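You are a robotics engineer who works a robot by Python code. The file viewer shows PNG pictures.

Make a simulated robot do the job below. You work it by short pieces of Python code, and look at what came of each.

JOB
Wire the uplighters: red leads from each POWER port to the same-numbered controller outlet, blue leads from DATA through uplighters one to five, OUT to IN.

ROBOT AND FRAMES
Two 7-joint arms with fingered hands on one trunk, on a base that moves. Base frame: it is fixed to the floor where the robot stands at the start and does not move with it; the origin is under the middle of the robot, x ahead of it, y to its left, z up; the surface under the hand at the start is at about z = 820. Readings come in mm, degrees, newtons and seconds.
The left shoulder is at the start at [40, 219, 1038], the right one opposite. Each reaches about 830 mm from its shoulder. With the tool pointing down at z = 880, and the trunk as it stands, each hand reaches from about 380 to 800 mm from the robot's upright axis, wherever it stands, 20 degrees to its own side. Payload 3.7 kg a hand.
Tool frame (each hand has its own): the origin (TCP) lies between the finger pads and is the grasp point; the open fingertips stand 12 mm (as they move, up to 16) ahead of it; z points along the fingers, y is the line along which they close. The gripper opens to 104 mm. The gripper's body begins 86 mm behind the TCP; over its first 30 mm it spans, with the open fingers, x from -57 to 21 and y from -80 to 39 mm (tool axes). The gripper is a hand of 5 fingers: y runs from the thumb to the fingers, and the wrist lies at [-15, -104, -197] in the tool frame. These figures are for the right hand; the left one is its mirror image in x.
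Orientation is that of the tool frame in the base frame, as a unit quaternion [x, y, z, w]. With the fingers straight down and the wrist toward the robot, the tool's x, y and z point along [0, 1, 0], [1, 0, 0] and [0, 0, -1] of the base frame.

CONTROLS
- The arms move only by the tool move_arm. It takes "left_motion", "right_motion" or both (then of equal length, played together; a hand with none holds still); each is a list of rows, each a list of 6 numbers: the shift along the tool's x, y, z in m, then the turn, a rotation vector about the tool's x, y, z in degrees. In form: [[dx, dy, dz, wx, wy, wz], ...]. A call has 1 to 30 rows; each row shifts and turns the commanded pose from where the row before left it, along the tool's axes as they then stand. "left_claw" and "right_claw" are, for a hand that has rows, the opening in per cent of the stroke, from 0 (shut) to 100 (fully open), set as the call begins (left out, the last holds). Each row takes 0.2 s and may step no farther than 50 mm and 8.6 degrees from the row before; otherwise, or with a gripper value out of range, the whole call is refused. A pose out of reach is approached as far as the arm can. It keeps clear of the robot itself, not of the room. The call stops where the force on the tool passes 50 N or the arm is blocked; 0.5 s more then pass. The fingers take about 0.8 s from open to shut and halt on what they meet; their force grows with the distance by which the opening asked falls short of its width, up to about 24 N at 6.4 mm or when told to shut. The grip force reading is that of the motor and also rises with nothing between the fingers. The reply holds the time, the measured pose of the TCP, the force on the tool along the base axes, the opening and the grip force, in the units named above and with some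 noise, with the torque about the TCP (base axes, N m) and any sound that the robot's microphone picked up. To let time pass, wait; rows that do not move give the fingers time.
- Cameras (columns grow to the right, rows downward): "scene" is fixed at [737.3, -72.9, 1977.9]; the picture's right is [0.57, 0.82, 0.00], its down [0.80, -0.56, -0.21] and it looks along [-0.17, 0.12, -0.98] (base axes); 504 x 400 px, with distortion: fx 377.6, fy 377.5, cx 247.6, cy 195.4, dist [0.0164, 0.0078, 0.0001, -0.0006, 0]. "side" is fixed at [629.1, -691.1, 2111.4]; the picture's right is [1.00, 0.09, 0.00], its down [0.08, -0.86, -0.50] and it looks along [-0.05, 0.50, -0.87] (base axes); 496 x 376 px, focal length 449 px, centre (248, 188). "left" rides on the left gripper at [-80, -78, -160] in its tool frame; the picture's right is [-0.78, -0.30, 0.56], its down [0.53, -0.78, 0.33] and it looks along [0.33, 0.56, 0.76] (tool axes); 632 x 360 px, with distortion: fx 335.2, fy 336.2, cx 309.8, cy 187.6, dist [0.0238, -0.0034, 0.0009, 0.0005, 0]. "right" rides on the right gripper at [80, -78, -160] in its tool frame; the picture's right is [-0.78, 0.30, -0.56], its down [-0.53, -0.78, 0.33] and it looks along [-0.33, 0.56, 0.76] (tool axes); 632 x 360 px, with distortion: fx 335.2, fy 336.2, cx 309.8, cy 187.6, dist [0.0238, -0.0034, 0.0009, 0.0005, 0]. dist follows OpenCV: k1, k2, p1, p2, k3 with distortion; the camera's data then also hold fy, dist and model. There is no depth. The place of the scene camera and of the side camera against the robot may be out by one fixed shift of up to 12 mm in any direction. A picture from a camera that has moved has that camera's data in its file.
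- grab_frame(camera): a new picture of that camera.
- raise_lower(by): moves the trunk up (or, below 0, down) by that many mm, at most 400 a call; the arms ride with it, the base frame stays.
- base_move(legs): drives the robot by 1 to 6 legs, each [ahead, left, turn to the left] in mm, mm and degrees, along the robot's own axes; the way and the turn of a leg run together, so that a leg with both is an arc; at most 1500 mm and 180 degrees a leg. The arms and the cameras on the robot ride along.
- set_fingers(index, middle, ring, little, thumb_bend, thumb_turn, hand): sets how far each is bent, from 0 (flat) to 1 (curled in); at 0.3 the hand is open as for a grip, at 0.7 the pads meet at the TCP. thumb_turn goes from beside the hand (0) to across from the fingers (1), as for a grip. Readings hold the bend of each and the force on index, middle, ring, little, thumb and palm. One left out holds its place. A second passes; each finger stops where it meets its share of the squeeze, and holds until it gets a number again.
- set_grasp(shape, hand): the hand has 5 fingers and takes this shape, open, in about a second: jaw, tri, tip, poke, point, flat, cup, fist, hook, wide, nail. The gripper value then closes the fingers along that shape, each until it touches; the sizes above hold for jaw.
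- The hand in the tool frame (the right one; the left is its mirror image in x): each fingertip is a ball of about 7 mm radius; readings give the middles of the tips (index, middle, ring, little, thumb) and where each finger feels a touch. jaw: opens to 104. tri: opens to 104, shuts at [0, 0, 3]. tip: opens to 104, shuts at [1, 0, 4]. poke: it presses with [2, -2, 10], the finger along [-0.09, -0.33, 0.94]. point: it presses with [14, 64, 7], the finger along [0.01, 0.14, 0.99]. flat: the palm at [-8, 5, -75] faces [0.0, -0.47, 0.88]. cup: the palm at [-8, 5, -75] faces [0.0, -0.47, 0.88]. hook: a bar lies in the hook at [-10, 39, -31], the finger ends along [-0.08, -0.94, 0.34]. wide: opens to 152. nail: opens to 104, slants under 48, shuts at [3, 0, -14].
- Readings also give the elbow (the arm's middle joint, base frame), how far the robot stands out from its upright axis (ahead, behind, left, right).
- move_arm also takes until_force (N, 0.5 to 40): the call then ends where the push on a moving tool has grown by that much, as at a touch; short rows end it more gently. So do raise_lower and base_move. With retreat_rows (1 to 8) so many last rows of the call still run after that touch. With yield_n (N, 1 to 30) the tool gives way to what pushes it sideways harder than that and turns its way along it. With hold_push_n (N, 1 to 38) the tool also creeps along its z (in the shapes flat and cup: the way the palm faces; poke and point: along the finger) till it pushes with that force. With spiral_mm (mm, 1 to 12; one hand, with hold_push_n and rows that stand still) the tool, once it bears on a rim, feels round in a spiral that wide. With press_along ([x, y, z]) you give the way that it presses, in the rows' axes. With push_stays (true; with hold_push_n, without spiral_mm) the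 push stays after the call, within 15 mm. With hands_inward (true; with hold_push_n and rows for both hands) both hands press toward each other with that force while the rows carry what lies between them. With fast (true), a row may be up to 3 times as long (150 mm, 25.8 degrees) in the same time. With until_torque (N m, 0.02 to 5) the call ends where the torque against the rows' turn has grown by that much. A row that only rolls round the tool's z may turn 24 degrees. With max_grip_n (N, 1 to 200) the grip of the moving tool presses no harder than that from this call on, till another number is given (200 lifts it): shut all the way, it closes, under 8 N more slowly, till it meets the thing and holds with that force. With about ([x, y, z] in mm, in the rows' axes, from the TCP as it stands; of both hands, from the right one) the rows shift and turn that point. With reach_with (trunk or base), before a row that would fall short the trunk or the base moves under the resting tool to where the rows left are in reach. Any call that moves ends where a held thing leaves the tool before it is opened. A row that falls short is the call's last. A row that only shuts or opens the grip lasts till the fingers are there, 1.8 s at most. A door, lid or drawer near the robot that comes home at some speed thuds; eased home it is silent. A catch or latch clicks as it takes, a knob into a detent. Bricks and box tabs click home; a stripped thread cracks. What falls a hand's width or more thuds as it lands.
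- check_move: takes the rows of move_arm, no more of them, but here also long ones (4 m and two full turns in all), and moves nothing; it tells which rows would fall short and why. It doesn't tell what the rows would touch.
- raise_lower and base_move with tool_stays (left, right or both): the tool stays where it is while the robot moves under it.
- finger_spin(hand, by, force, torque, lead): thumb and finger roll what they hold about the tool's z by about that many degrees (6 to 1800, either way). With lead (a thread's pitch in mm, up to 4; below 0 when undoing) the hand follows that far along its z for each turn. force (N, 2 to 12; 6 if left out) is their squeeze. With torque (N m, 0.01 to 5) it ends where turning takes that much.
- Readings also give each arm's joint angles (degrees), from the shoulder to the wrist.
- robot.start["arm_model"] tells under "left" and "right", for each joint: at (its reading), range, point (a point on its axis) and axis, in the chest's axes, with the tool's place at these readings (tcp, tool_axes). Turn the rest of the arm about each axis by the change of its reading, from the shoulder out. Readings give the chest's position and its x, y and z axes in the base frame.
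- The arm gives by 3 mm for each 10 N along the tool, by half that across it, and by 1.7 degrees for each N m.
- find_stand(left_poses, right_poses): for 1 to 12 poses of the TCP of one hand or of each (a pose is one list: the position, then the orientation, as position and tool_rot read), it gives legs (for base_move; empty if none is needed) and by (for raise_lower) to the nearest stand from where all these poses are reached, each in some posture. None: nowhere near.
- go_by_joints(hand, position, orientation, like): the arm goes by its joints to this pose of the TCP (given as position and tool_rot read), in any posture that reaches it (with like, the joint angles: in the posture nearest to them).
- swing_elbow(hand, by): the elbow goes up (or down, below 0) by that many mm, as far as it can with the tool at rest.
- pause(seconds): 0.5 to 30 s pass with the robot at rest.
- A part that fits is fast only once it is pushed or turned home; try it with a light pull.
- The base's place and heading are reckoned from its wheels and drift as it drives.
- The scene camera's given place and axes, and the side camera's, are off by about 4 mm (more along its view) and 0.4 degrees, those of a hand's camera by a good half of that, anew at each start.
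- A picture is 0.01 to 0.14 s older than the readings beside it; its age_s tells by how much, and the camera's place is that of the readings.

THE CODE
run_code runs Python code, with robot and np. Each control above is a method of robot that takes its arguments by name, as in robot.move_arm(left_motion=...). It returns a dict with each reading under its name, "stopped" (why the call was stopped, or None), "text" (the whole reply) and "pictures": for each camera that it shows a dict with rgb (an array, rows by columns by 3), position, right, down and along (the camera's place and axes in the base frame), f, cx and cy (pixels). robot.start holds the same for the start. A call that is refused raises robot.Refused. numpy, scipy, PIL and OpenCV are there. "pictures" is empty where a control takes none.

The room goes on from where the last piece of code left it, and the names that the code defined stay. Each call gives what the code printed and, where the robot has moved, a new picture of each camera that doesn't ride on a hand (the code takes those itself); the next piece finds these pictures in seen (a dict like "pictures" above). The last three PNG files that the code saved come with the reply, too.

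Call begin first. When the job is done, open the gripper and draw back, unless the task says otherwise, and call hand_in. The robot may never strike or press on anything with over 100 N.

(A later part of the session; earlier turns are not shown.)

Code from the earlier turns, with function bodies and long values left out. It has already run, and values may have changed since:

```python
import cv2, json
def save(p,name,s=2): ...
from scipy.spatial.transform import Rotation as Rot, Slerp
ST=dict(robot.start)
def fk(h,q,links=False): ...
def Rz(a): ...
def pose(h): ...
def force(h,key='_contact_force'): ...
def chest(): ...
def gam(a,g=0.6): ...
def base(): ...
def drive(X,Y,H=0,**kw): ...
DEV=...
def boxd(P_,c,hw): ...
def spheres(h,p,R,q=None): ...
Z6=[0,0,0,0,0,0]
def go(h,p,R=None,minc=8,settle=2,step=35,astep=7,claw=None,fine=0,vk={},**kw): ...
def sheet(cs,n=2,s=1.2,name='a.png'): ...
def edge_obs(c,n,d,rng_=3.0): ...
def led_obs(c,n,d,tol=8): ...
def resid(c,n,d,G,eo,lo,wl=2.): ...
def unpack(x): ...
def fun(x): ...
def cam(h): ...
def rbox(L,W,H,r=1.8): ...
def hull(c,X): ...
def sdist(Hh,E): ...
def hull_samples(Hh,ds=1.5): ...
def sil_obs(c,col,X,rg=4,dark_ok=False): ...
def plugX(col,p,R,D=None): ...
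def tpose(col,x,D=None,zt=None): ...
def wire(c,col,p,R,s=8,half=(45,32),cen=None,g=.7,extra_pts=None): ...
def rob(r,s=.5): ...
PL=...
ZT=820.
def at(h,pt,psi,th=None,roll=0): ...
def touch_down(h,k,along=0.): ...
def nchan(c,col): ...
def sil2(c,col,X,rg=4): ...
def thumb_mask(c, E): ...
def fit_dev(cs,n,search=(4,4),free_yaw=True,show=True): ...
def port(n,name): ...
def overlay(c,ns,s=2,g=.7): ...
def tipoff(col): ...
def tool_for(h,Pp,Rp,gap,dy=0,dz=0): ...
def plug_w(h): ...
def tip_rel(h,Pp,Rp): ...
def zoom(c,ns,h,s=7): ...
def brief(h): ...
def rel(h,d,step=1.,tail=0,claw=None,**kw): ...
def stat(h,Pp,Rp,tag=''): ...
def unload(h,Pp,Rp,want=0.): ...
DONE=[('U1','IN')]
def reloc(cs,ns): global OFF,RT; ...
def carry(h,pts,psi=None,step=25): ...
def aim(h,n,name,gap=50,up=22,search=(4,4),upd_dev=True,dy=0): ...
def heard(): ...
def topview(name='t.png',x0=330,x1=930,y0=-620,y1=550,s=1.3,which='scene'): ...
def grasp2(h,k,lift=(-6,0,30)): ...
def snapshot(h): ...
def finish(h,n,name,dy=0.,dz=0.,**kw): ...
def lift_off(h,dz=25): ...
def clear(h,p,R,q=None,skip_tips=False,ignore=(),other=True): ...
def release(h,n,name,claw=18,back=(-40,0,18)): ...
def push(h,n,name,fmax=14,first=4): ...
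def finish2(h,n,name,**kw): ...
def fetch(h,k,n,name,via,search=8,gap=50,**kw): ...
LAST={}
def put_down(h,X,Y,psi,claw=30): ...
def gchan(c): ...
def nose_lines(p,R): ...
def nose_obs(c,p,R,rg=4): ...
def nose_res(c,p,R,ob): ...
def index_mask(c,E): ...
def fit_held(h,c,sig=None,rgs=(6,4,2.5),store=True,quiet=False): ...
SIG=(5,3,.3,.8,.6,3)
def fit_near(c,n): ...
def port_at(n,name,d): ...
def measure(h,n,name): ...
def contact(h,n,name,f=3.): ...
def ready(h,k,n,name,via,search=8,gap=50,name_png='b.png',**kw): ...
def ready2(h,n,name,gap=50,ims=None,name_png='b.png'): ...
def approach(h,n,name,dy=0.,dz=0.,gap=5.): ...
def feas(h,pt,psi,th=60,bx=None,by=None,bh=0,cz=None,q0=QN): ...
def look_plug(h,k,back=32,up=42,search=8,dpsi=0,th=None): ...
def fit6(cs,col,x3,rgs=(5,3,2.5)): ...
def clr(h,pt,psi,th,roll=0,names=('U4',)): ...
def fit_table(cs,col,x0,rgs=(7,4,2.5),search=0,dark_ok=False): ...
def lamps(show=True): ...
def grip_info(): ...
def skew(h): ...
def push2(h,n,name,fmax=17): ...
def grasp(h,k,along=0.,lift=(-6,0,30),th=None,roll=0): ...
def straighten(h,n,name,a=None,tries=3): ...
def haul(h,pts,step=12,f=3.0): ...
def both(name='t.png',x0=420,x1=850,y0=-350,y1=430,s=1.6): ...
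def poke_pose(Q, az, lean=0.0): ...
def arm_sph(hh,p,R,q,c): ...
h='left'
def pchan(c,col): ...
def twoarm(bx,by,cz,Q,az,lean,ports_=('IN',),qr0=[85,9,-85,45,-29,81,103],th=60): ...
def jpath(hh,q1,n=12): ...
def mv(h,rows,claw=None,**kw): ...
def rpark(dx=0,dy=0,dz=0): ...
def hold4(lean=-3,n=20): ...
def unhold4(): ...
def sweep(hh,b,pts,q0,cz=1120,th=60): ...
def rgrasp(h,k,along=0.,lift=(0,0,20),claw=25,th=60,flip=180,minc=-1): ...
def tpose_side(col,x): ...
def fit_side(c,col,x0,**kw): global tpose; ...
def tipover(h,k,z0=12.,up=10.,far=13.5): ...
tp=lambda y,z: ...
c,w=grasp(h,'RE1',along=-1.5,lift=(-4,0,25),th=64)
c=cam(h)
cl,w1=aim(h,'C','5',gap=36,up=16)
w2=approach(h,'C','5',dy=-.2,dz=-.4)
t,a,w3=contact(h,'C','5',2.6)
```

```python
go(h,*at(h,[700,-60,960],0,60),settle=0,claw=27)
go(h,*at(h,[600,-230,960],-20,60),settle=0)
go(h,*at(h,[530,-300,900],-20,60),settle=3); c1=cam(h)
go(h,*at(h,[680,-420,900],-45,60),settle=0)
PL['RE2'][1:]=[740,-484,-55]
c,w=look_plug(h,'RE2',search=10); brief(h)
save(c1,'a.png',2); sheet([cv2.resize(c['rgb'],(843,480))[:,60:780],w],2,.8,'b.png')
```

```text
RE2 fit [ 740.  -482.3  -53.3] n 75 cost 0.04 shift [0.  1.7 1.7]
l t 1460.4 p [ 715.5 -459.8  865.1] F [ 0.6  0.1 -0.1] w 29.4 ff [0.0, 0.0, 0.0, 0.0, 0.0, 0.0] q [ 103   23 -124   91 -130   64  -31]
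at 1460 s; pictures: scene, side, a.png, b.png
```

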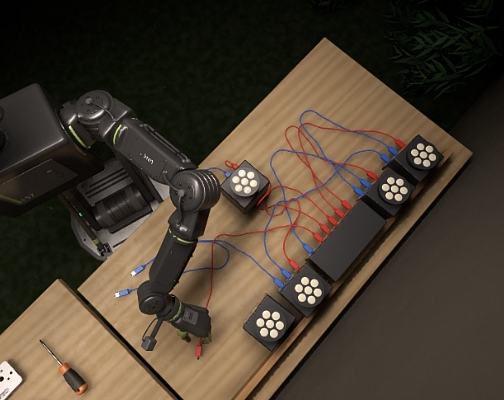

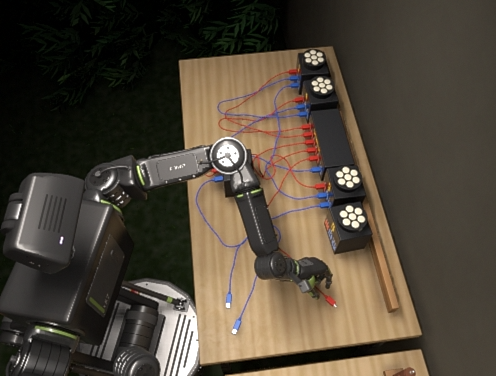

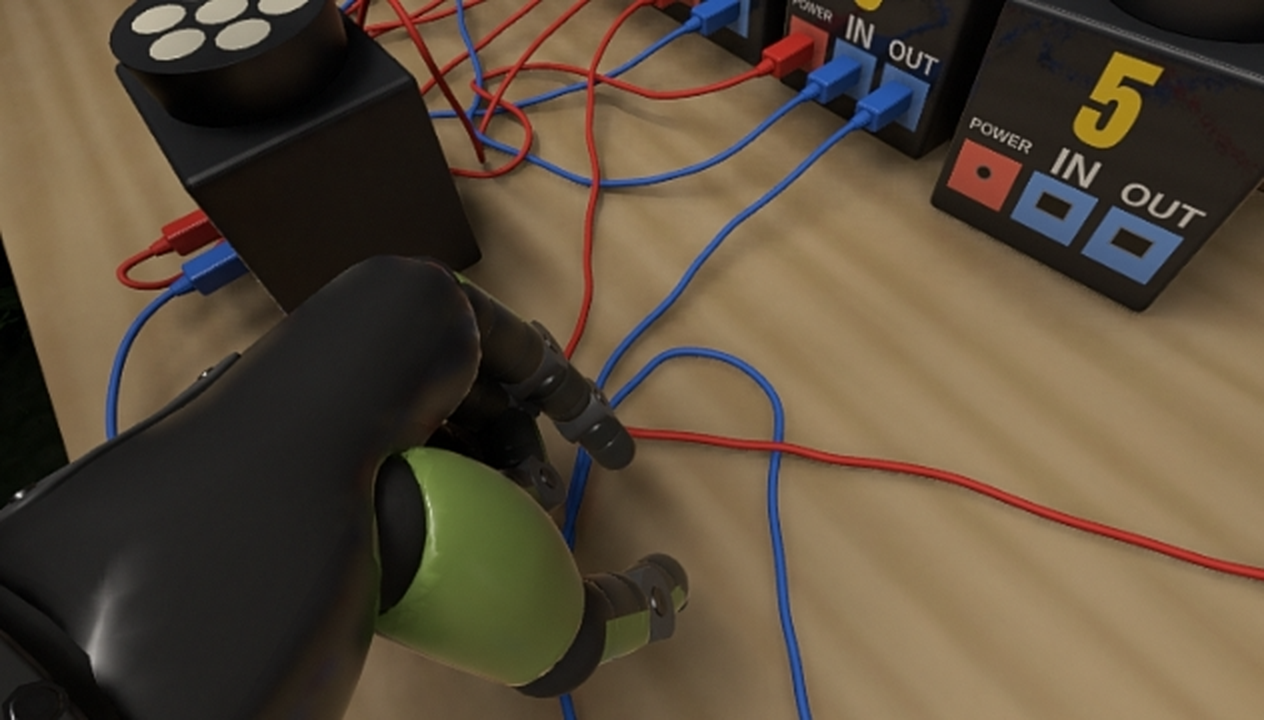

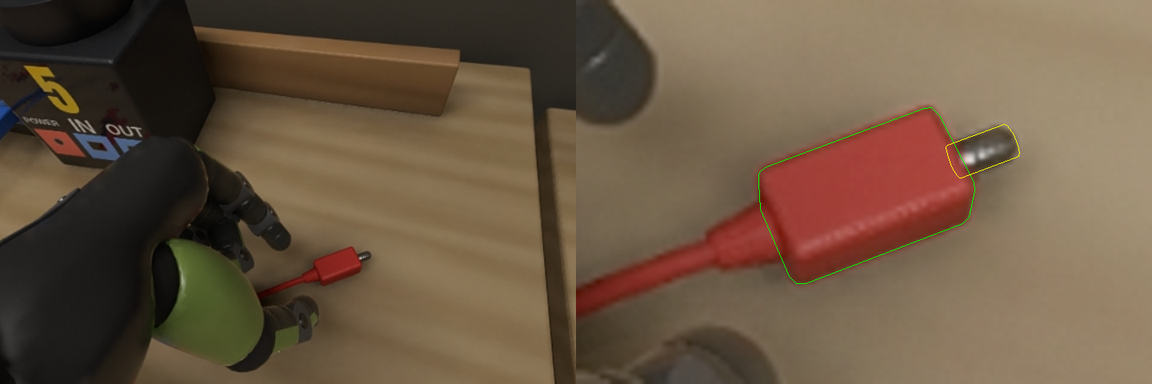

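```python
c,w=grasp(h,'RE2',along=0,lift=(0,0,22),th=60)
haul(h,[(715,-440,856,-30),(690,-360,860,-10),(680,-290,862,2),(705,-262,865,4)],step=15,f=2.5)
cl,w1=aim(h,'U5','POWER',gap=36,up=14); fit_held(h,cl,sig=(5,3,.3,.8,12,8),store=False)
w2=approach(h,'U5','POWER'); print(skew(h))
t,a,w3=contact(h,'U5','POWER',2.6); print(skew(h),ST.get(h+'_touch'))
sheet([gam(w,.8),gam(w1,.8),gam(w2,.8),gam(w3,.8)],2,.7,'b.png')
```

```text
>> stopped in row 10 (force) 
touch: pinch [0.5 2.6 9.7] [None, None, None, None, [5.5, -24.0, 10.6]]
closed F [-0.2  0.4  2.1]
l t 1470.3 p [ 740.4 -479.3  853.7] F [-0.1 -0.2 -0.4] w 10.0 ff [9.5, 0.1, 0.0, 0.0, 9.6, 0.0] q [  99   18 -123   81 -128   62  -34]
[[-1.2, 7.4, 3.5], None, None, None, [-0.7, -7.8, 2.8]]
held fit [-0.4  2.2  0.  -0.1  0.  -1.3] n 73 0 cost 0.016
l t 1482.1 p [ 702.7 -262.4  870.1] F [-0.7  0.  -1.1] w 10.2 ff [9.8, 0.0, 0.0, 0.0, 9.7, 0.0] q [ 102   31 -122   89 -111   98    1]
held fit [ 0.9  1.2  0.  -0.1 -0.   0.1] n 76 0 cost 0.019
U5 fit [ 778.  -288.5    4.5] shift [1.2 0.2 0.1] dz -0.45 edges 51 leds 2 cost 0.1
held fit [ 0.9  1.2  0.  -0.1 -0.2  0. ] n 76 0 cost 0.019
  seen: tip [-11.1  -1.1   0.5] ang [-0.4 -0.3 -0.3] dev shift [-1.4 -0.4] 50
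  seen: tip [-6.3 -0.9  1.8] ang [-0.4 -0.2 -0.2] dev shift [-0.6 -0.7] 45
  seen: tip [-5.5 -0.1  0.6] ang [-0.5 -0.4 -0.2] dev shift [-1.4 -0.8] 43
1.0
  >> stopped in row 9 (force) 
first tip [ 2.1 -1.4  1.7] F [ 0.1 -1.4  1. ] ff [18.4, 0.0, 0.0, 0.0, 18.6, 0.0] w 10.4
  seen: tip [0.8 0.2 1.7] ang [-0.4 -0.4  2.5] dev shift [-1.  -0.5] 44
0.09999999999999998 [[-1.4, 6.7, 2.8], None, None, None, [-1.3, -7.8, 3.4]]
at 1489 s; pictures: scene, side, b.png
```

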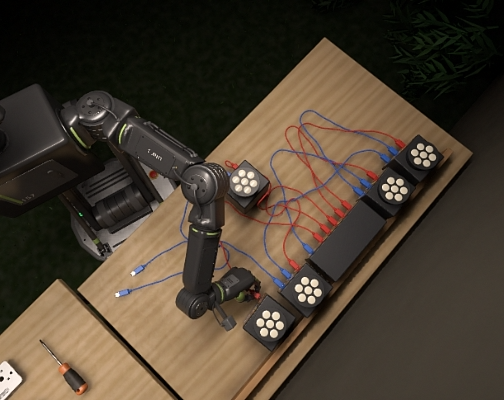

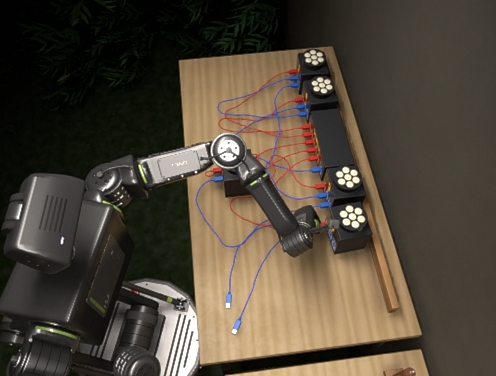

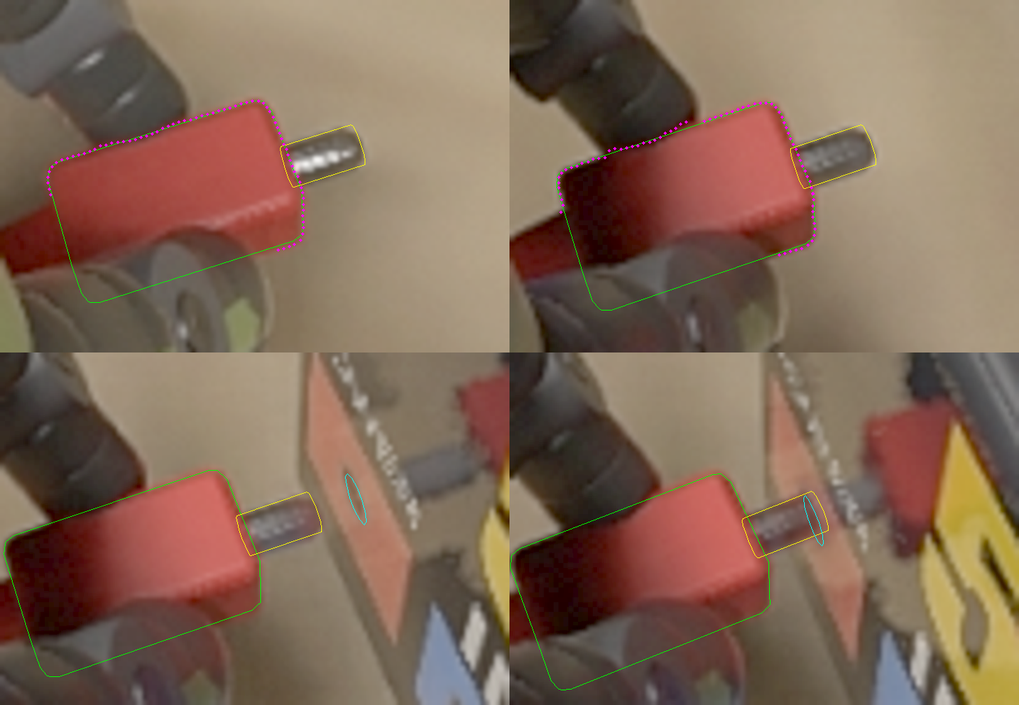

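```python
Pp,Rp=port('U5','POWER'); rel(h,Rp@[0.4,0.5,-.2],step=.8,tail=1); res=finish2(h,'U5','POWER'); print(lamps(False))
```

```text
>>  ['heard: snap']
-0.4/1.2:[-2.4 -0.8  0.5]k-0.2 3.7/2.2:[-4.7  0.5  0.2]k-0.2 3.2/2.2:[-5.5  0.2  1.6]k-0.2 4.6/1.5:[-9.8  0.5  2.3]k-0.2 7.7/1.3:[-8.6 -0.1  2.3]k-0.2S
RESULT snap
l t 1501.5 p [ 756.9 -257.8  859.6] F [ 0.4 -0.5 -0.3] w 20.0 ff [0.0, 0.0, 0.1, 0.0, 0.0, 0.0] q [  99   28 -123   75 -113   91   -9]
U5 fit [ 777.4 -290.3    4.6] shift [-0.6 -1.8  0.1] dz -0.01 edges 44 leds 4 cost 0.05
{('scene', 'U3'): array([ 794.8, -154.4,    0. ]), ('scene', 'U5'): array([ 776.9, -288.1,    4.1]), ('scene', 'U4'): array([471.9, -50.2,  -0.4]), ('side', 'U1'): array([795.1, 215.1,   2. ]), ('side', 'U3'): array([ 795.1, -154.3,   -0.2]), ('side', 'U5'): array([ 776.7, -289.6,    4.6])}
at 1504 s; pictures: scene, side, a.png
```

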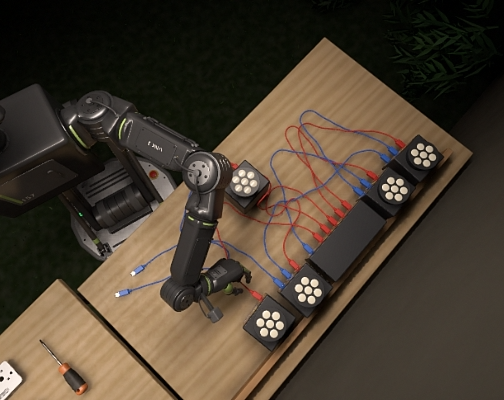

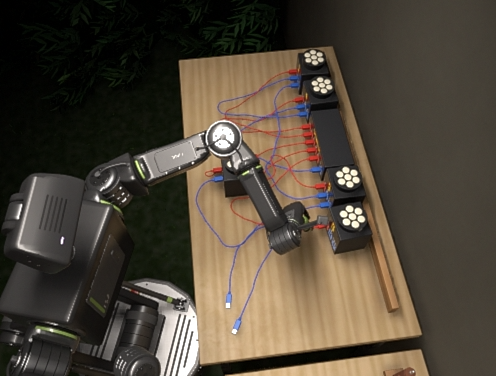

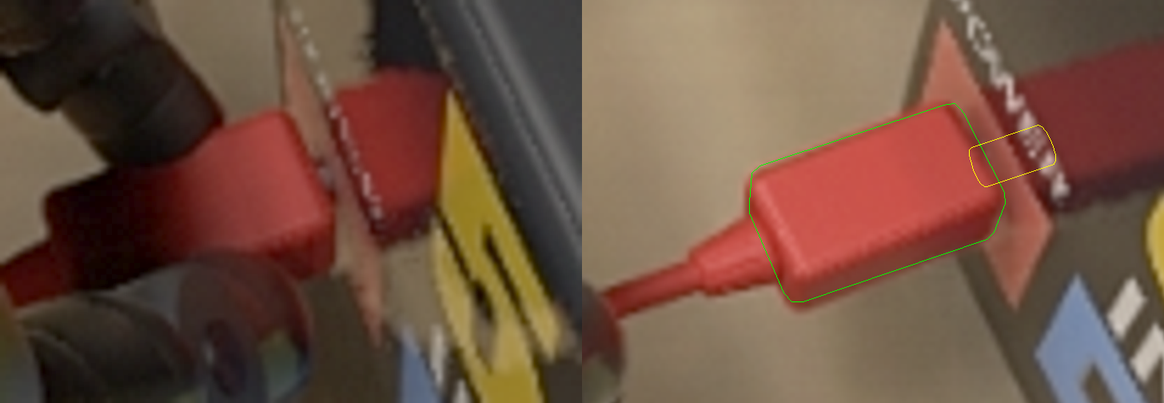

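```python
Pp,Rp=port('U5','POWER'); a=DEV['U5'][2]
P0=Pp+Rp@[-16.5,1.0,2.6]
go(h,*at(h,P0+Rp@[-4,0,22],a,60),settle=1,minc=2,claw=19)
go(h,*at(h,P0,a,60),settle=2,step=5,minc=1,until_force=3,fine=1); s0=snapshot(h)
mv(h,[Z6]*4,0); brief(h); s1=snapshot(h)
for i in range(8):
    r=rel(h,Rp@[1.1,0,0],step=1.1,until_force=9,tail=1); F=Rp.T@force(h); print(np.round(tip_rel(h,Pp,Rp)[0],1),F,round(skew(h),1),heard())
    if -F[0]>11.5 or abs(skew(h))>4.5: break
s2=snapshot(h); sheet([s0,s1,s2],3,.7,'a.png')
```

```text
l t 1509.1 p [ 756.1 -258.4  857.4] F [-1.   0.3 -0.4] w 11.4 ff [21.5, 0.0, 0.0, 0.1, 21.6, 0.1] q [  98   28 -122   74 -113   92   -8]
[7.7 2.  1. ] [-2.6  1.1 -0.3] -0.7 []
[7.9 2.  1. ] [-4.3  0.1  0.8] -1.6 []
[6.5 0.6 0.9] [-5.3  1.   0.2] -1.6 []
[6.9 0.9 0.9] [-7.2  2.   1. ] -2.9 []
[8.1 1.6 0.9] [-9.2  1.4  0. ] -2.9 []
[8.  1.4 0.8] [-8.7  1.5  0.3] -0.5 []
[8.1 2.6 0.5] [-10.9   0.9   0.4] -0.5 []
[11.4  2.9  0.3] [-11.4   1.1   0.6] -0.5 []
at 1514 s; pictures: scene, side, a.png
```

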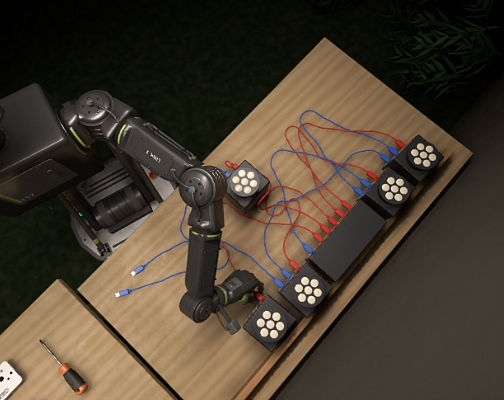

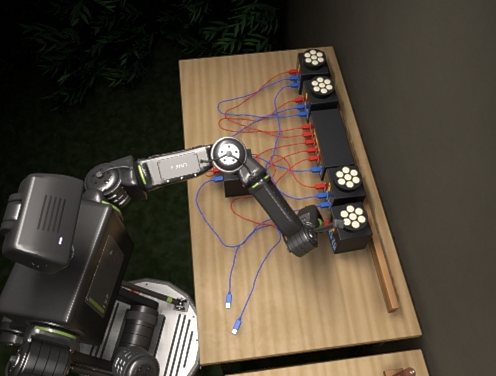

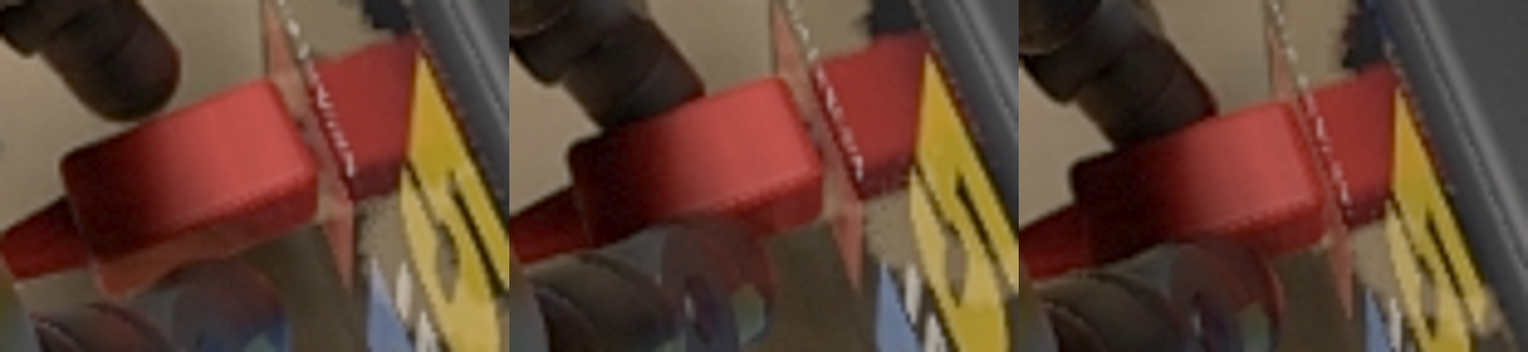

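```python
c,w2=release(h,'U5','POWER'); DONE.pop(); save(w2,'a.png',1); print(lamps(False))
go(h,*at(h,[690,-270,960],0,60),settle=0,claw=27)
go(h,*at(h,[600,-60,1040],-20,60),settle=1)
both('t.png',330,850,-620,50,1.5)
```

```text
l t 1520.5 p [ 759.5 -256.6  857.6] F [-0. -1.  0.] w 19.5 ff [0.1, 0.0, 0.0, 0.0, 0.0, 0.0] q [  98   28 -122   74 -113   92   -9]
U5 fit [ 777.3 -287.6    3.4] shift [-0.1  2.7 -1.2] dz -0.09 edges 44 leds 4 cost 0.03
{('scene', 'U3'): array([ 794.8, -154.4,    0.1]), ('scene', 'U5'): array([ 778.2, -287.4,    3.1]), ('scene', 'U4'): array([471.9, -50.2,  -0.3]), ('side', 'U1'): array([795.1, 215.1,   2. ]), ('side', 'U3'): array([ 795.1, -154.3,   -0.2]), ('side', 'U5'): array([ 778. , -288.7,    3.3])}
at 1526 s; pictures: scene, side, a.png, t.png
```

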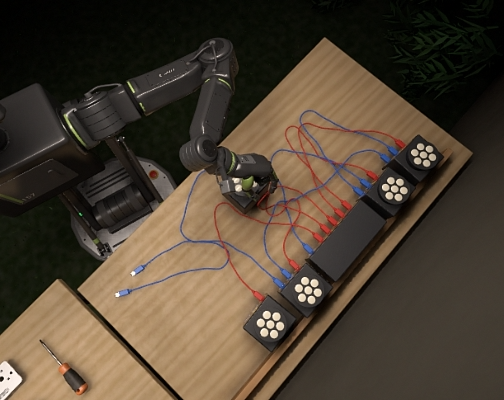

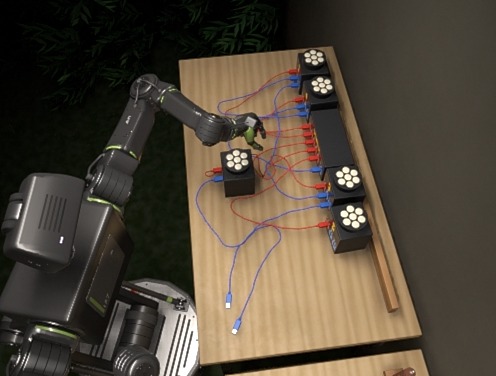

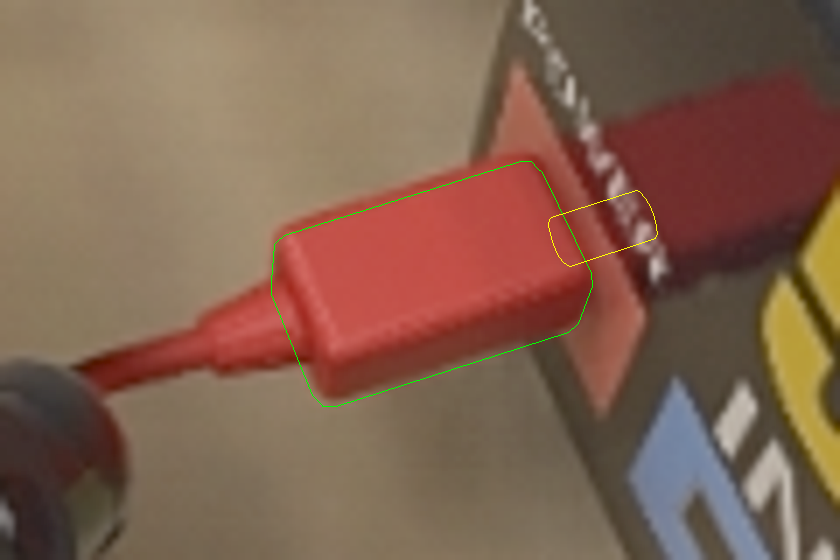

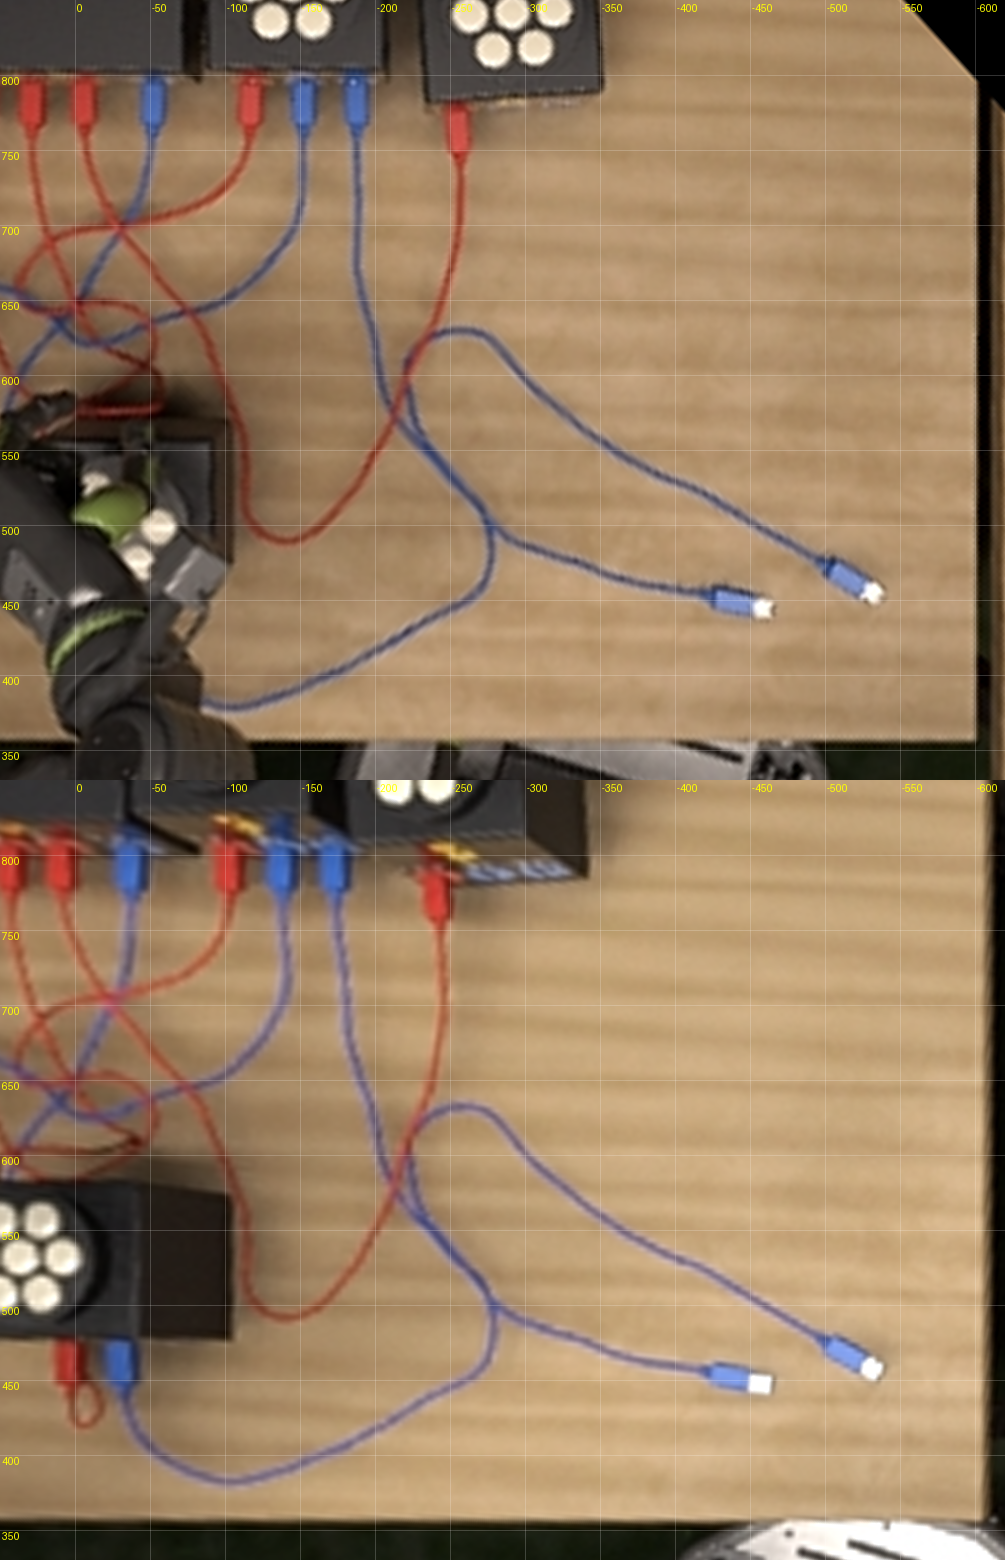

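```python
DEV['U5']=[778.1,-288.0,3.3]
PL['BE1']=['b',467,-516,-120]; PL['BE2']=['b',449,-439,-98]
go(h,*at(h,[560,-330,980],-50,60),settle=0)
go(h,*at(h,[490,-450,900],-100,60),settle=0)
c,w=look_plug(h,'BE1',search=0); brief(h)
save(c,'a.png',1.6); save(w,'b.png',1)
```

```text
Traceback (most recent call last):
  File "code187", line 5, in <module>
    c,w=look_plug(h,'BE1',search=0); brief(h)
        ~~~~~~~~~^^^^^^^^^^^^^^^^^^
  File "code55", line 8, in look_plug
    go(h,*at(h,np.array([X,Y,ZT+up])-back*fw+8*lat,a+dpsi,th),settle=3,claw=27)
    ~~^^^^^^^^^^^^^^^^^^^^^^^^^^^^^^^^^^^^^^^^^^^^^^^^^^^^^^^^^^^^^^^^^^^^^^^^^
  File "code11", line 50, in go
    if w[0]<minc or E>3: raise RuntimeError(f'vet failed {w} ikerr {E} margin {MG} q {q}')
                         ^^^^^^^^^^^^^^^^^^^^^^^^^^^^^^^^^^^^^^^^^^^^^^^^^^^^^^^^^^^^^^^^^
RuntimeError: vet failed (6.2, 'U4lamp', 24) ikerr 0.0 margin 9 q [  63.4   48.4  -77.3  127.1 -134.4   54.9  -98.9]
at 1530 s; pictures: scene, side
```

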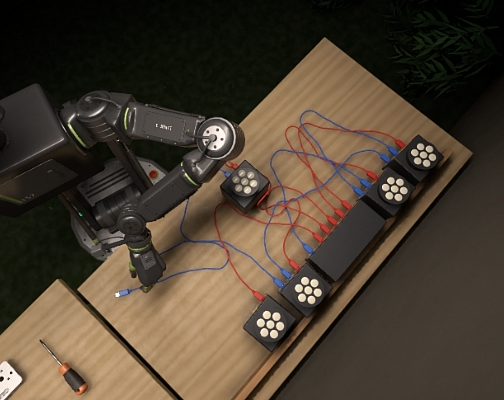

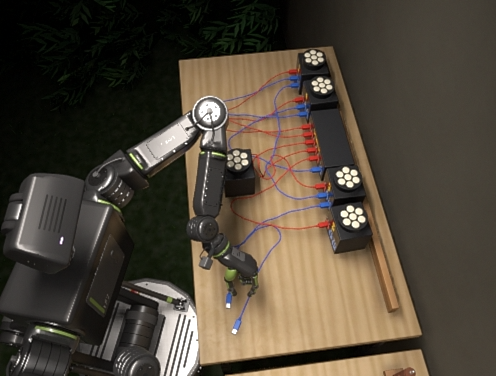

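```python
brief(h); c_,C_=chest(); q=np.array(ST[h+'_joint angles']); pts=fk(h,q,True)[2]@C_.T+c_; print(pts[3],pts[5],c_)
print(clear(h,*pose(h),q))
for cz in (1106,1160,1210):
    for pt,psi in [([476,-492,862],-120),([467,-516,828],-120),([449,-439,828],-98),([700,-400,885],0),([700,-200,890],0)]:
        m,qq=feas(h,pt,psi,60,c_[0]-2,c_[1],base()[2],cz=cz,q0=q); e=fk(h,qq.astype(float),True)[2][3]@C_.T+[c_[0],c_[1],cz]; print(cz,pt,m,qq,np.round(e))
```

```text
l t 1530.4 p [ 489.6 -449.1  900.5] F [-0.4 -0.7  0.2] w 28.2 ff [0.0, 0.0, 0.0, 0.0, 0.0, 0.0] q [ 110   46 -122  137 -144   55  -49]
[ 457.6  -56.8 1179.3] [ 404.6 -323.1 1067.7] [  78.  -390.5 1108.8]
(67.9, 'table', 0)
1106 [476, -492, 862] 17 [  66   47  -79  127 -135   55  -97] [ 448.  -49. 1017.]
1106 [467, -516, 828] 21 [  58   42  -78  123 -142   56  -96] [442. -69. 979.]
1106 [449, -439, 828] 2 [  52   51  -79  141 -162   74  -70] [413. -22. 978.]
1106 [700, -400, 885] 16 [ 101   11 -120   73 -104   99   -2] [ 489. -246. 1157.]
1106 [700, -200, 890] 16 [ 103   47 -118  100 -121   99   -8] [ 460.  -52. 1150.]
1160 [476, -492, 862] 21 [  52   46  -74  123 -142   53 -102] [ 423.  -45. 1022.]
1160 [467, -516, 828] 15 [  46   40  -73  118 -149   53 -103] [415. -69. 988.]
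1160 [449, -439, 828] None [  34   49  -71  135 -164   69  -77] [371. -16. 981.]
1160 [700, -400, 885] 18 [  94   10 -119   70 -109   97    0] [ 492. -252. 1174.]
1160 [700, -200, 890] 19 [  95   46 -117   97 -126   96   -5] [ 466.  -58. 1173.]
1210 [476, -492, 862] 17 [  41   43  -69  118 -147   50 -108] [ 399.  -50. 1031.]
1210 [467, -516, 828] 11 [  35   37  -67  112 -153   49 -110] [383. -73. 999.]
1210 [449, -439, 828] None [  15   43  -57  129 -164   63  -88] [311. -21. 979.]
1210 [700, -400, 885] 20 [  87    9 -118   65 -114   95    0] [ 490. -258. 1185.]
1210 [700, -200, 890] 22 [  88   44 -116   93 -130   93   -3] [ 471.  -68. 1194.]
at 1530 s; pictures: none, as the robot has not moved
```

```python
def elbow(h):
    c_,C_=chest(); return np.round(fk(h,np.array(ST[h+'_joint angles']),True)[2][3]@C_.T+c_)
def gos(h,p,R,n=3,settle=0,**kw):
    p0,R0=pose(h); rv=Rot.from_matrix(R0.T@R).as_rotvec()
    for t in np.linspace(0,1,n+1)[1:]:
        go(h,p0+(p-p0)*t,R0@Rot.from_rotvec(rv*t).as_matrix(),settle=settle if t==1 else 0,**kw)
    print('elbow',elbow(h),np.round(ST[h+'_joint angles']).astype(int))
col,X,Y,a=PL['BE1']; fw=Rz(a)@[1,0,0]; lat=Rz(a)@[0,-1,0]
gos(h,*at(h,np.array([X,Y,ZT+42])-32*fw+8*lat,a,60),n=4,settle=2)
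c,w=look_plug(h,'BE1',search=0); brief(h)
save(c,'a.png',1.6); save(w,'b.png',1)
```

```text
Traceback (most recent call last):
  File "code189", line 9, in <module>
    gos(h,*at(h,np.array([X,Y,ZT+42])-32*fw+8*lat,a,60),n=4,settle=2)
    ~~~^^^^^^^^^^^^^^^^^^^^^^^^^^^^^^^^^^^^^^^^^^^^^^^^^^^^^^^^^^^^^^
  File "code189", line 6, in gos
    go(h,p0+(p-p0)*t,R0@Rot.from_rotvec(rv*t).as_matrix(),settle=settle if t==1 else 0,**kw)
    ~~^^^^^^^^^^^^^^^^^^^^^^^^^^^^^^^^^^^^^^^^^^^^^^^^^^^^^^^^^^^^^^^^^^^^^^^^^^^^^^^^^^^^^^
  File "code11", line 50, in go
    if w[0]<minc or E>3: raise RuntimeError(f'vet failed {w} ikerr {E} margin {MG} q {q}')
                         ^^^^^^^^^^^^^^^^^^^^^^^^^^^^^^^^^^^^^^^^^^^^^^^^^^^^^^^^^^^^^^^^^
RuntimeError: vet failed (4.2, 'U4lamp', 24) ikerr 0.0 margin 14 q [  62.1   48.4  -76.1  127.2 -134.7   55.4  -99.5]
at 1532 s; pictures: scene, side
```

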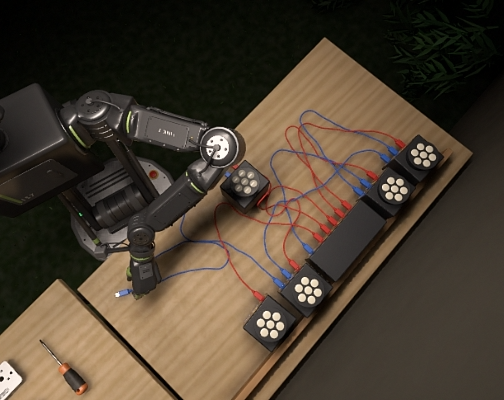

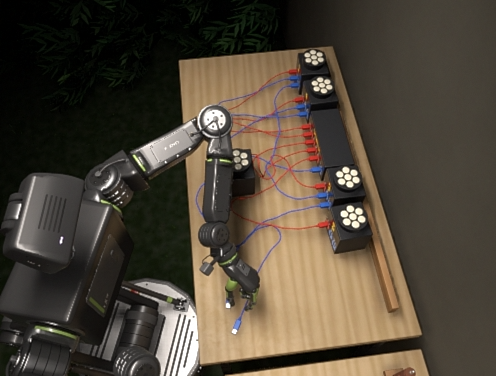

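```python
print(elbow(h),np.round(ST[h+'_joint angles']))
_go0=go; WATCH=False
def go(h,p,R=None,**kw):
    if WATCH:
        kw['vk']=dict(ignore=('U4',))
    r=_go0(h,p,R,**kw)
    if WATCH:
        Pw,rr=spheres(h,*pose(h),np.array(ST[h+'_joint angles'])); Lc=Pw-[DEV['U4'][0],DEV['U4'][1],ZT]
        d=(boxd(Lc,np.array([50,0,68]),np.array([50,54,68]))-rr).min()
        if d<45: raise RuntimeError(f'arm near U4 {d}')
        LAST['d4']=round(float(d))
    return r
WATCH=True
gos(h,*at(h,np.array([X,Y,ZT+42])-32*fw+8*lat,a,60),n=2,settle=2)
c,w=look_plug(h,'BE1',search=0); brief(h); print(LAST['d4'])
save(c,'a.png',1.6); save(w,'b.png',1)
```

```text
[ 466.  -61. 1151.] [ 102.   45. -120.  130. -145.   42.  -64.]
elbow [ 468.  -65. 1144.] [ 100   44 -120  128 -145   37  -69]
BE1 fit [ 466.9 -514.7 -120.3] n 67 cost 0.26 shift [-0.1  1.3 -0.3]
l t 1534.5 p [ 476.6 -481.4  865.7] F [ 0.3 -0.8 -0.2] w 28.2 ff [0.0, 0.1, 0.0, 0.1, 0.1, 0.0] q [ 100   44 -120  128 -145   37  -69]
108
at 1535 s; pictures: scene, side, a.png, b.png
```

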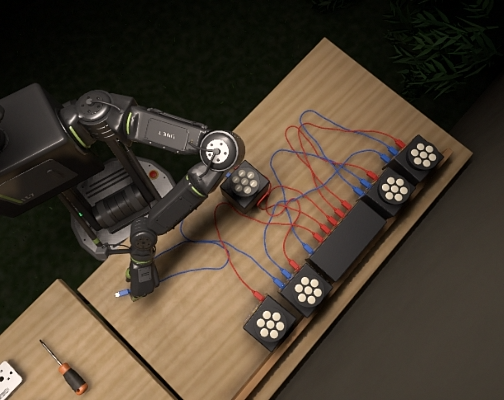

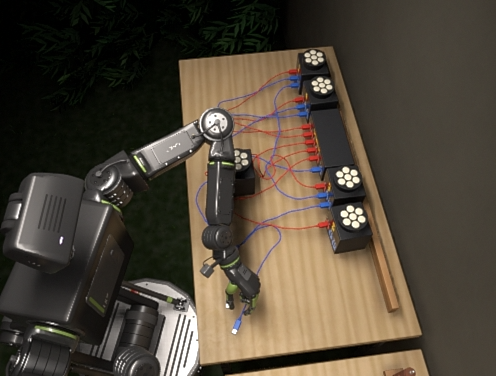

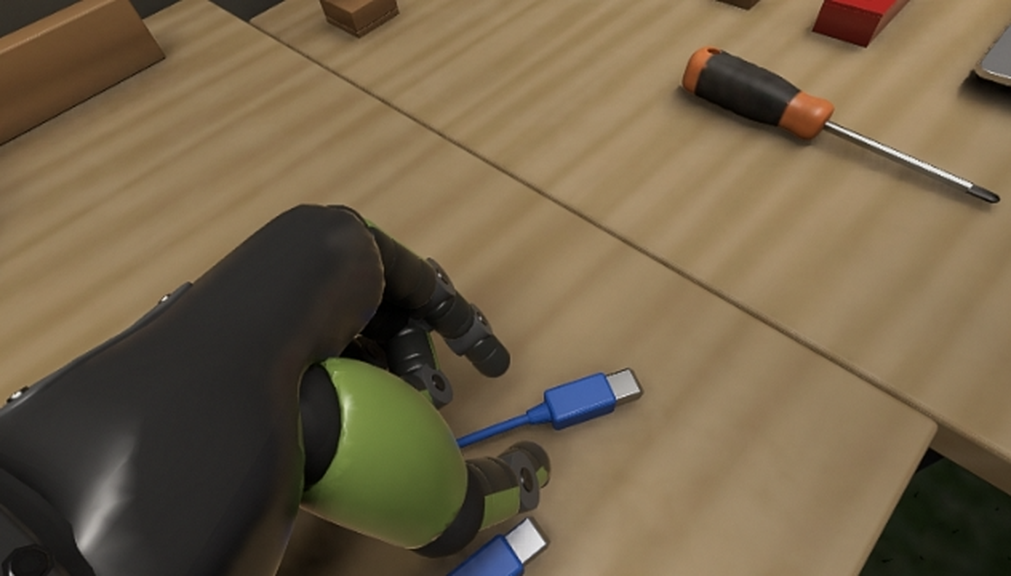

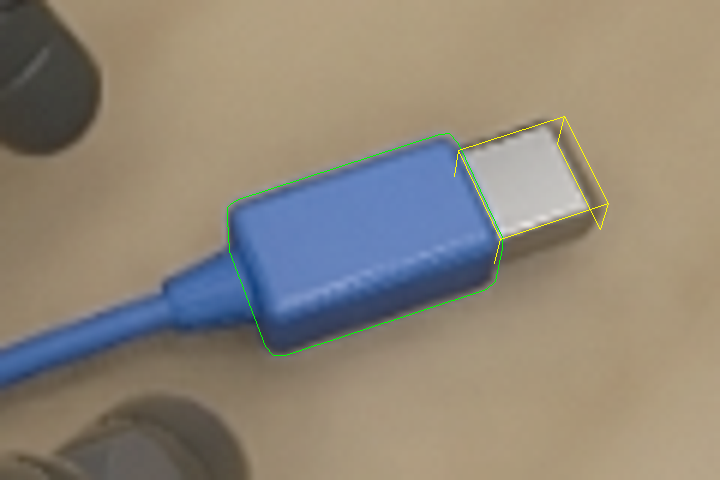

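```python
c,w=grasp(h,'BE1',along=-1.5,lift=(0,0,22),th=60)
haul(h,[(500,-535,858,-95),(560,-545,865,-72),(640,-540,875,-50)],step=15,f=2.5)
WATCH=False
haul(h,[(705,-525,930,-35),(712,-525,985,-30)],step=15,f=2.5)
save(w,'b.png',.7); both('t.png',330,850,-620,50,1.2)
```

```text
>> stopped in row 9 (force) 
touch: pinch [ 2.2  0.2 10. ] [None, None, None, None, [5.1, -23.5, 11.9]]
closed F [-0.2 -0.1  1.2]
l t 1542.8 p [ 469.1 -510.6  852.9] F [ 0.4 -1.2 -0.3] w 9.7 ff [10.3, 0.1, 0.0, 0.1, 10.4, 0.1] q [  96   39 -116  125 -147   41  -66]
[[-1.4, 6.1, 3.7], None, None, None, [-1.5, -8.1, 3.4]]
held fit [-0.2 -1.4 -0.   0.2  0.  -1.2] n 77 16 cost 0.024
l t 1551.3 p [ 638.5 -538.   879.4] F [ 0.2  0.3 -0.5] w 10.8 ff [9.8, 0.1, 0.1, 0.0, 9.8, 0.0] q [  90   13 -101   92 -135   92  -28]
l t 1558.3 p [ 709.5 -522.5  991.4] F [-0.3  0.1 -0.4] w 10.8 ff [10.0, 0.0, 0.0, 0.0, 9.9, 0.1] q [  99    6  -95   67 -124  102  -34]
at 1558 s; pictures: scene, side, b.png, t.png
```

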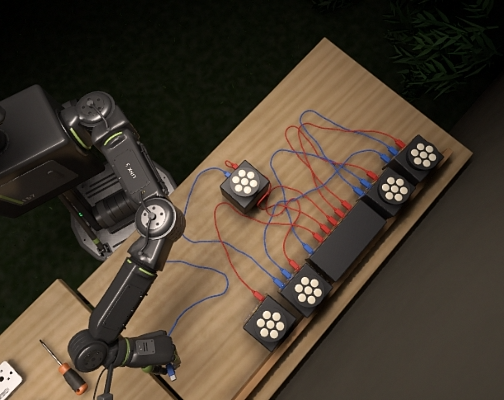

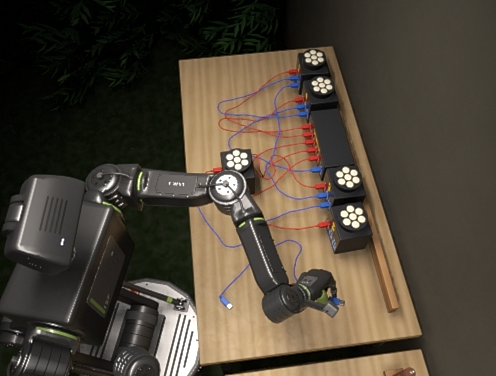

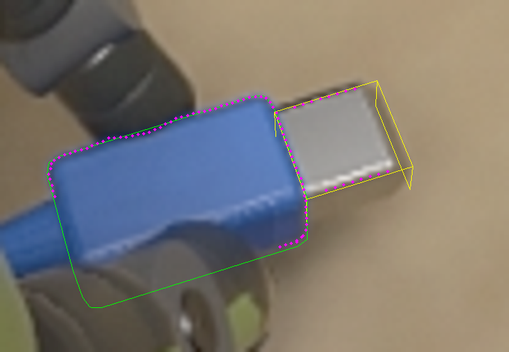

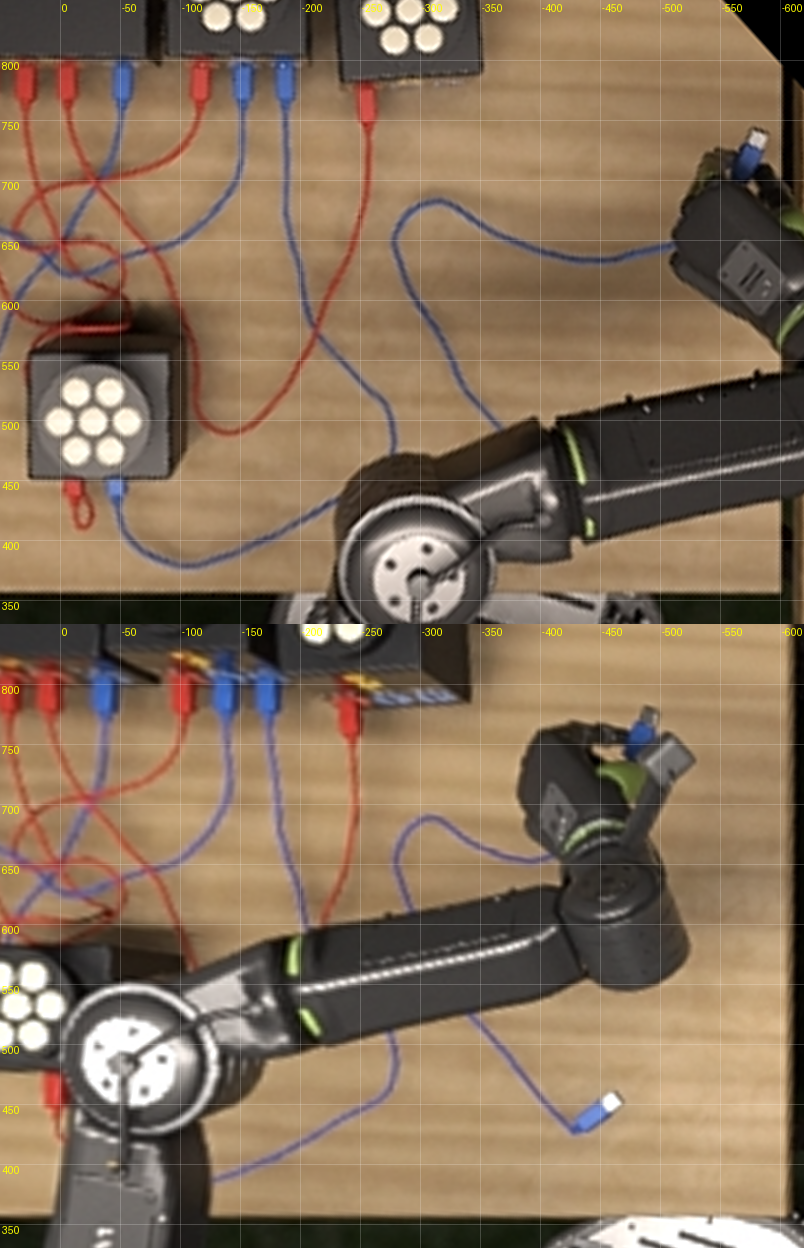

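```python
haul(h,[(715,-430,990,-10),(715,-320,990,8),(700,-230,975,15),(630,-200,945,15)],step=15,f=2.5)
topview('a.png',330,850,-620,50,1.3)
haul(h,[(540,-190,910,10),(480,-180,895,0)],step=15,f=2.5)
c=cam(h); w=fit_held(h,c,sig=SIG); fit_held(h,c,sig=(5,3,.3,.8,15,8),store=False)
save(c,'b.png',1.6); both('t.png',330,850,-620,50,1.2)
```

```text
l t 1575.4 p [ 628.8 -201.1  951.1] F [-0.2 -0.8 -0.2] w 10.9 ff [9.4, 0.0, 0.1, 0.0, 9.4, 0.0] q [ 116   42 -122  107 -100  111   10]
Traceback (most recent call last):
  File "code192", line 3, in <module>
    haul(h,[(540,-190,910,10),(480,-180,895,0)],step=15,f=2.5)
    ~~~~^^^^^^^^^^^^^^^^^^^^^^^^^^^^^^^^^^^^^^^^^^^^^^^^^^^^^^
  File "code87", line 5, in haul
    R=Rz(q[3] if len(q)>3 else 0)@H['R'].T; go(h,np.array(q[:3],float)-R@H['p'],R,settle=1,step=step,astep=5,until_force=f)
                                            ~~^^^^^^^^^^^^^^^^^^^^^^^^^^^^^^^^^^^^^^^^^^^^^^^^^^^^^^^^^^^^^^^^^^^^^^^^^^^^^
  File "code190", line 6, in go
    r=_go0(h,p,R,**kw)
  File "code11", line 50, in go
    if w[0]<minc or E>3: raise RuntimeError(f'vet failed {w} ikerr {E} margin {MG} q {q}')
                         ^^^^^^^^^^^^^^^^^^^^^^^^^^^^^^^^^^^^^^^^^^^^^^^^^^^^^^^^^^^^^^^^^
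RuntimeError: vet failed (33.1, 'U4', 2) ikerr 13.3 margin 0 q [ 116.9   49.5 -132.5  144.  -107.4  109.3   32.3]
at 1580 s; pictures: scene, side, a.png
```

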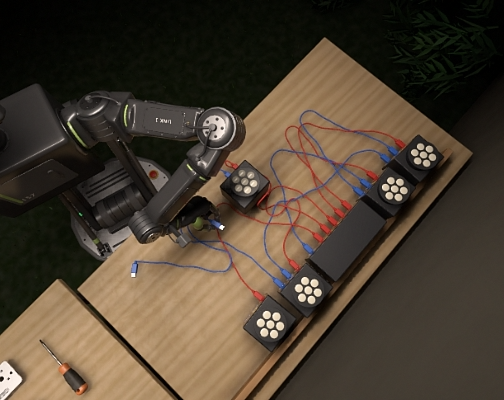

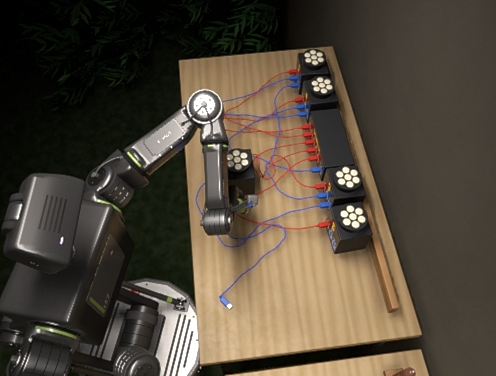

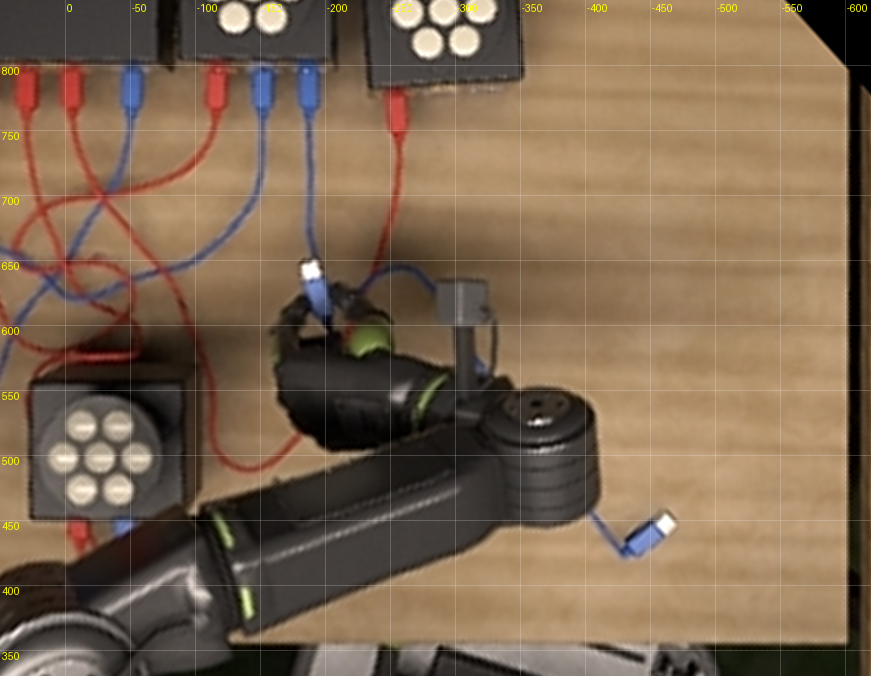

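```python
for b in [(10,-260,0),(23,-120,0),(23,-150,0)]:
    print(b,[feas(h,pt,psi,60,*b,cz=1110)[0] for pt,psi in [([540,-190,910],0),([480,-180,895],0),([420,-160,875],0),([420,-160,828],-5),([405,-83,872],0),([455,-83,853],0)]])
haul(h,[(540,-190,910,0)],step=15,f=2.5)
drive(10,-260,0,tool_stays='left'); brief(h); print(pose('right')[0])
haul(h,[(480,-180,895,0),(425,-165,880,0)],step=15,f=2.5)
c=cam(h); w=fit_held(h,c,sig=SIG); fit_held(h,c,sig=(5,3,.3,.8,15,8),store=False)
sheet([cv2.resize(c['rgb'],(885,504))[:,80:808],w],2,.9,'b.png'); both('t.png',330,850,-620,50,1.2)
```

```text
(10, -260, 0) [19, 19, 20, 19, 13, 18]
(23, -120, 0) [3, 4, 5, 5, 15, 17]
(23, -150, 0) [8, 9, 9, 9, 19, 19]
l t 1581.2 p [ 536.  -189.4  915.4] F [-0.2  0.1 -0.3] w 11.6 ff [9.5, 0.1, 0.0, 0.1, 9.5, 0.0] q [ 117   51 -127  136 -108  109   19]
drive [ -14.3 -263.7    0.5] None ['left_touch: [[-1.7, 6.9, 4.6], -, -, -, [-2.4, -7.9, 2.8]]']
l t 1585.0 p [ 533.5 -188.4  915.2] F [-0.3 -0.4 -0.2] w 11.1 ff [9.5, 0.1, 0.1, 0.0, 9.6, 0.1] q [ 106    6 -115   87 -105  101   -1]
[ 394.8 -577.  1124.2]
l t 1590.8 p [ 421.8 -164.6  883.6] F [0.3 0.6 0.5] w 11.1 ff [9.5, 0.1, 0.0, 0.0, 9.6, 0.1] q [ 104   10 -115  114 -103  107   22]
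held fit [-0.2 -0.7  0.   0.4 -0.1  3. ] n 76 16 cost 0.035
held fit [-0.  -0.7  0.   0.3 -5.   1. ] n 76 16 cost 0.022
at 1591 s; pictures: scene, side, b.png, t.png
```

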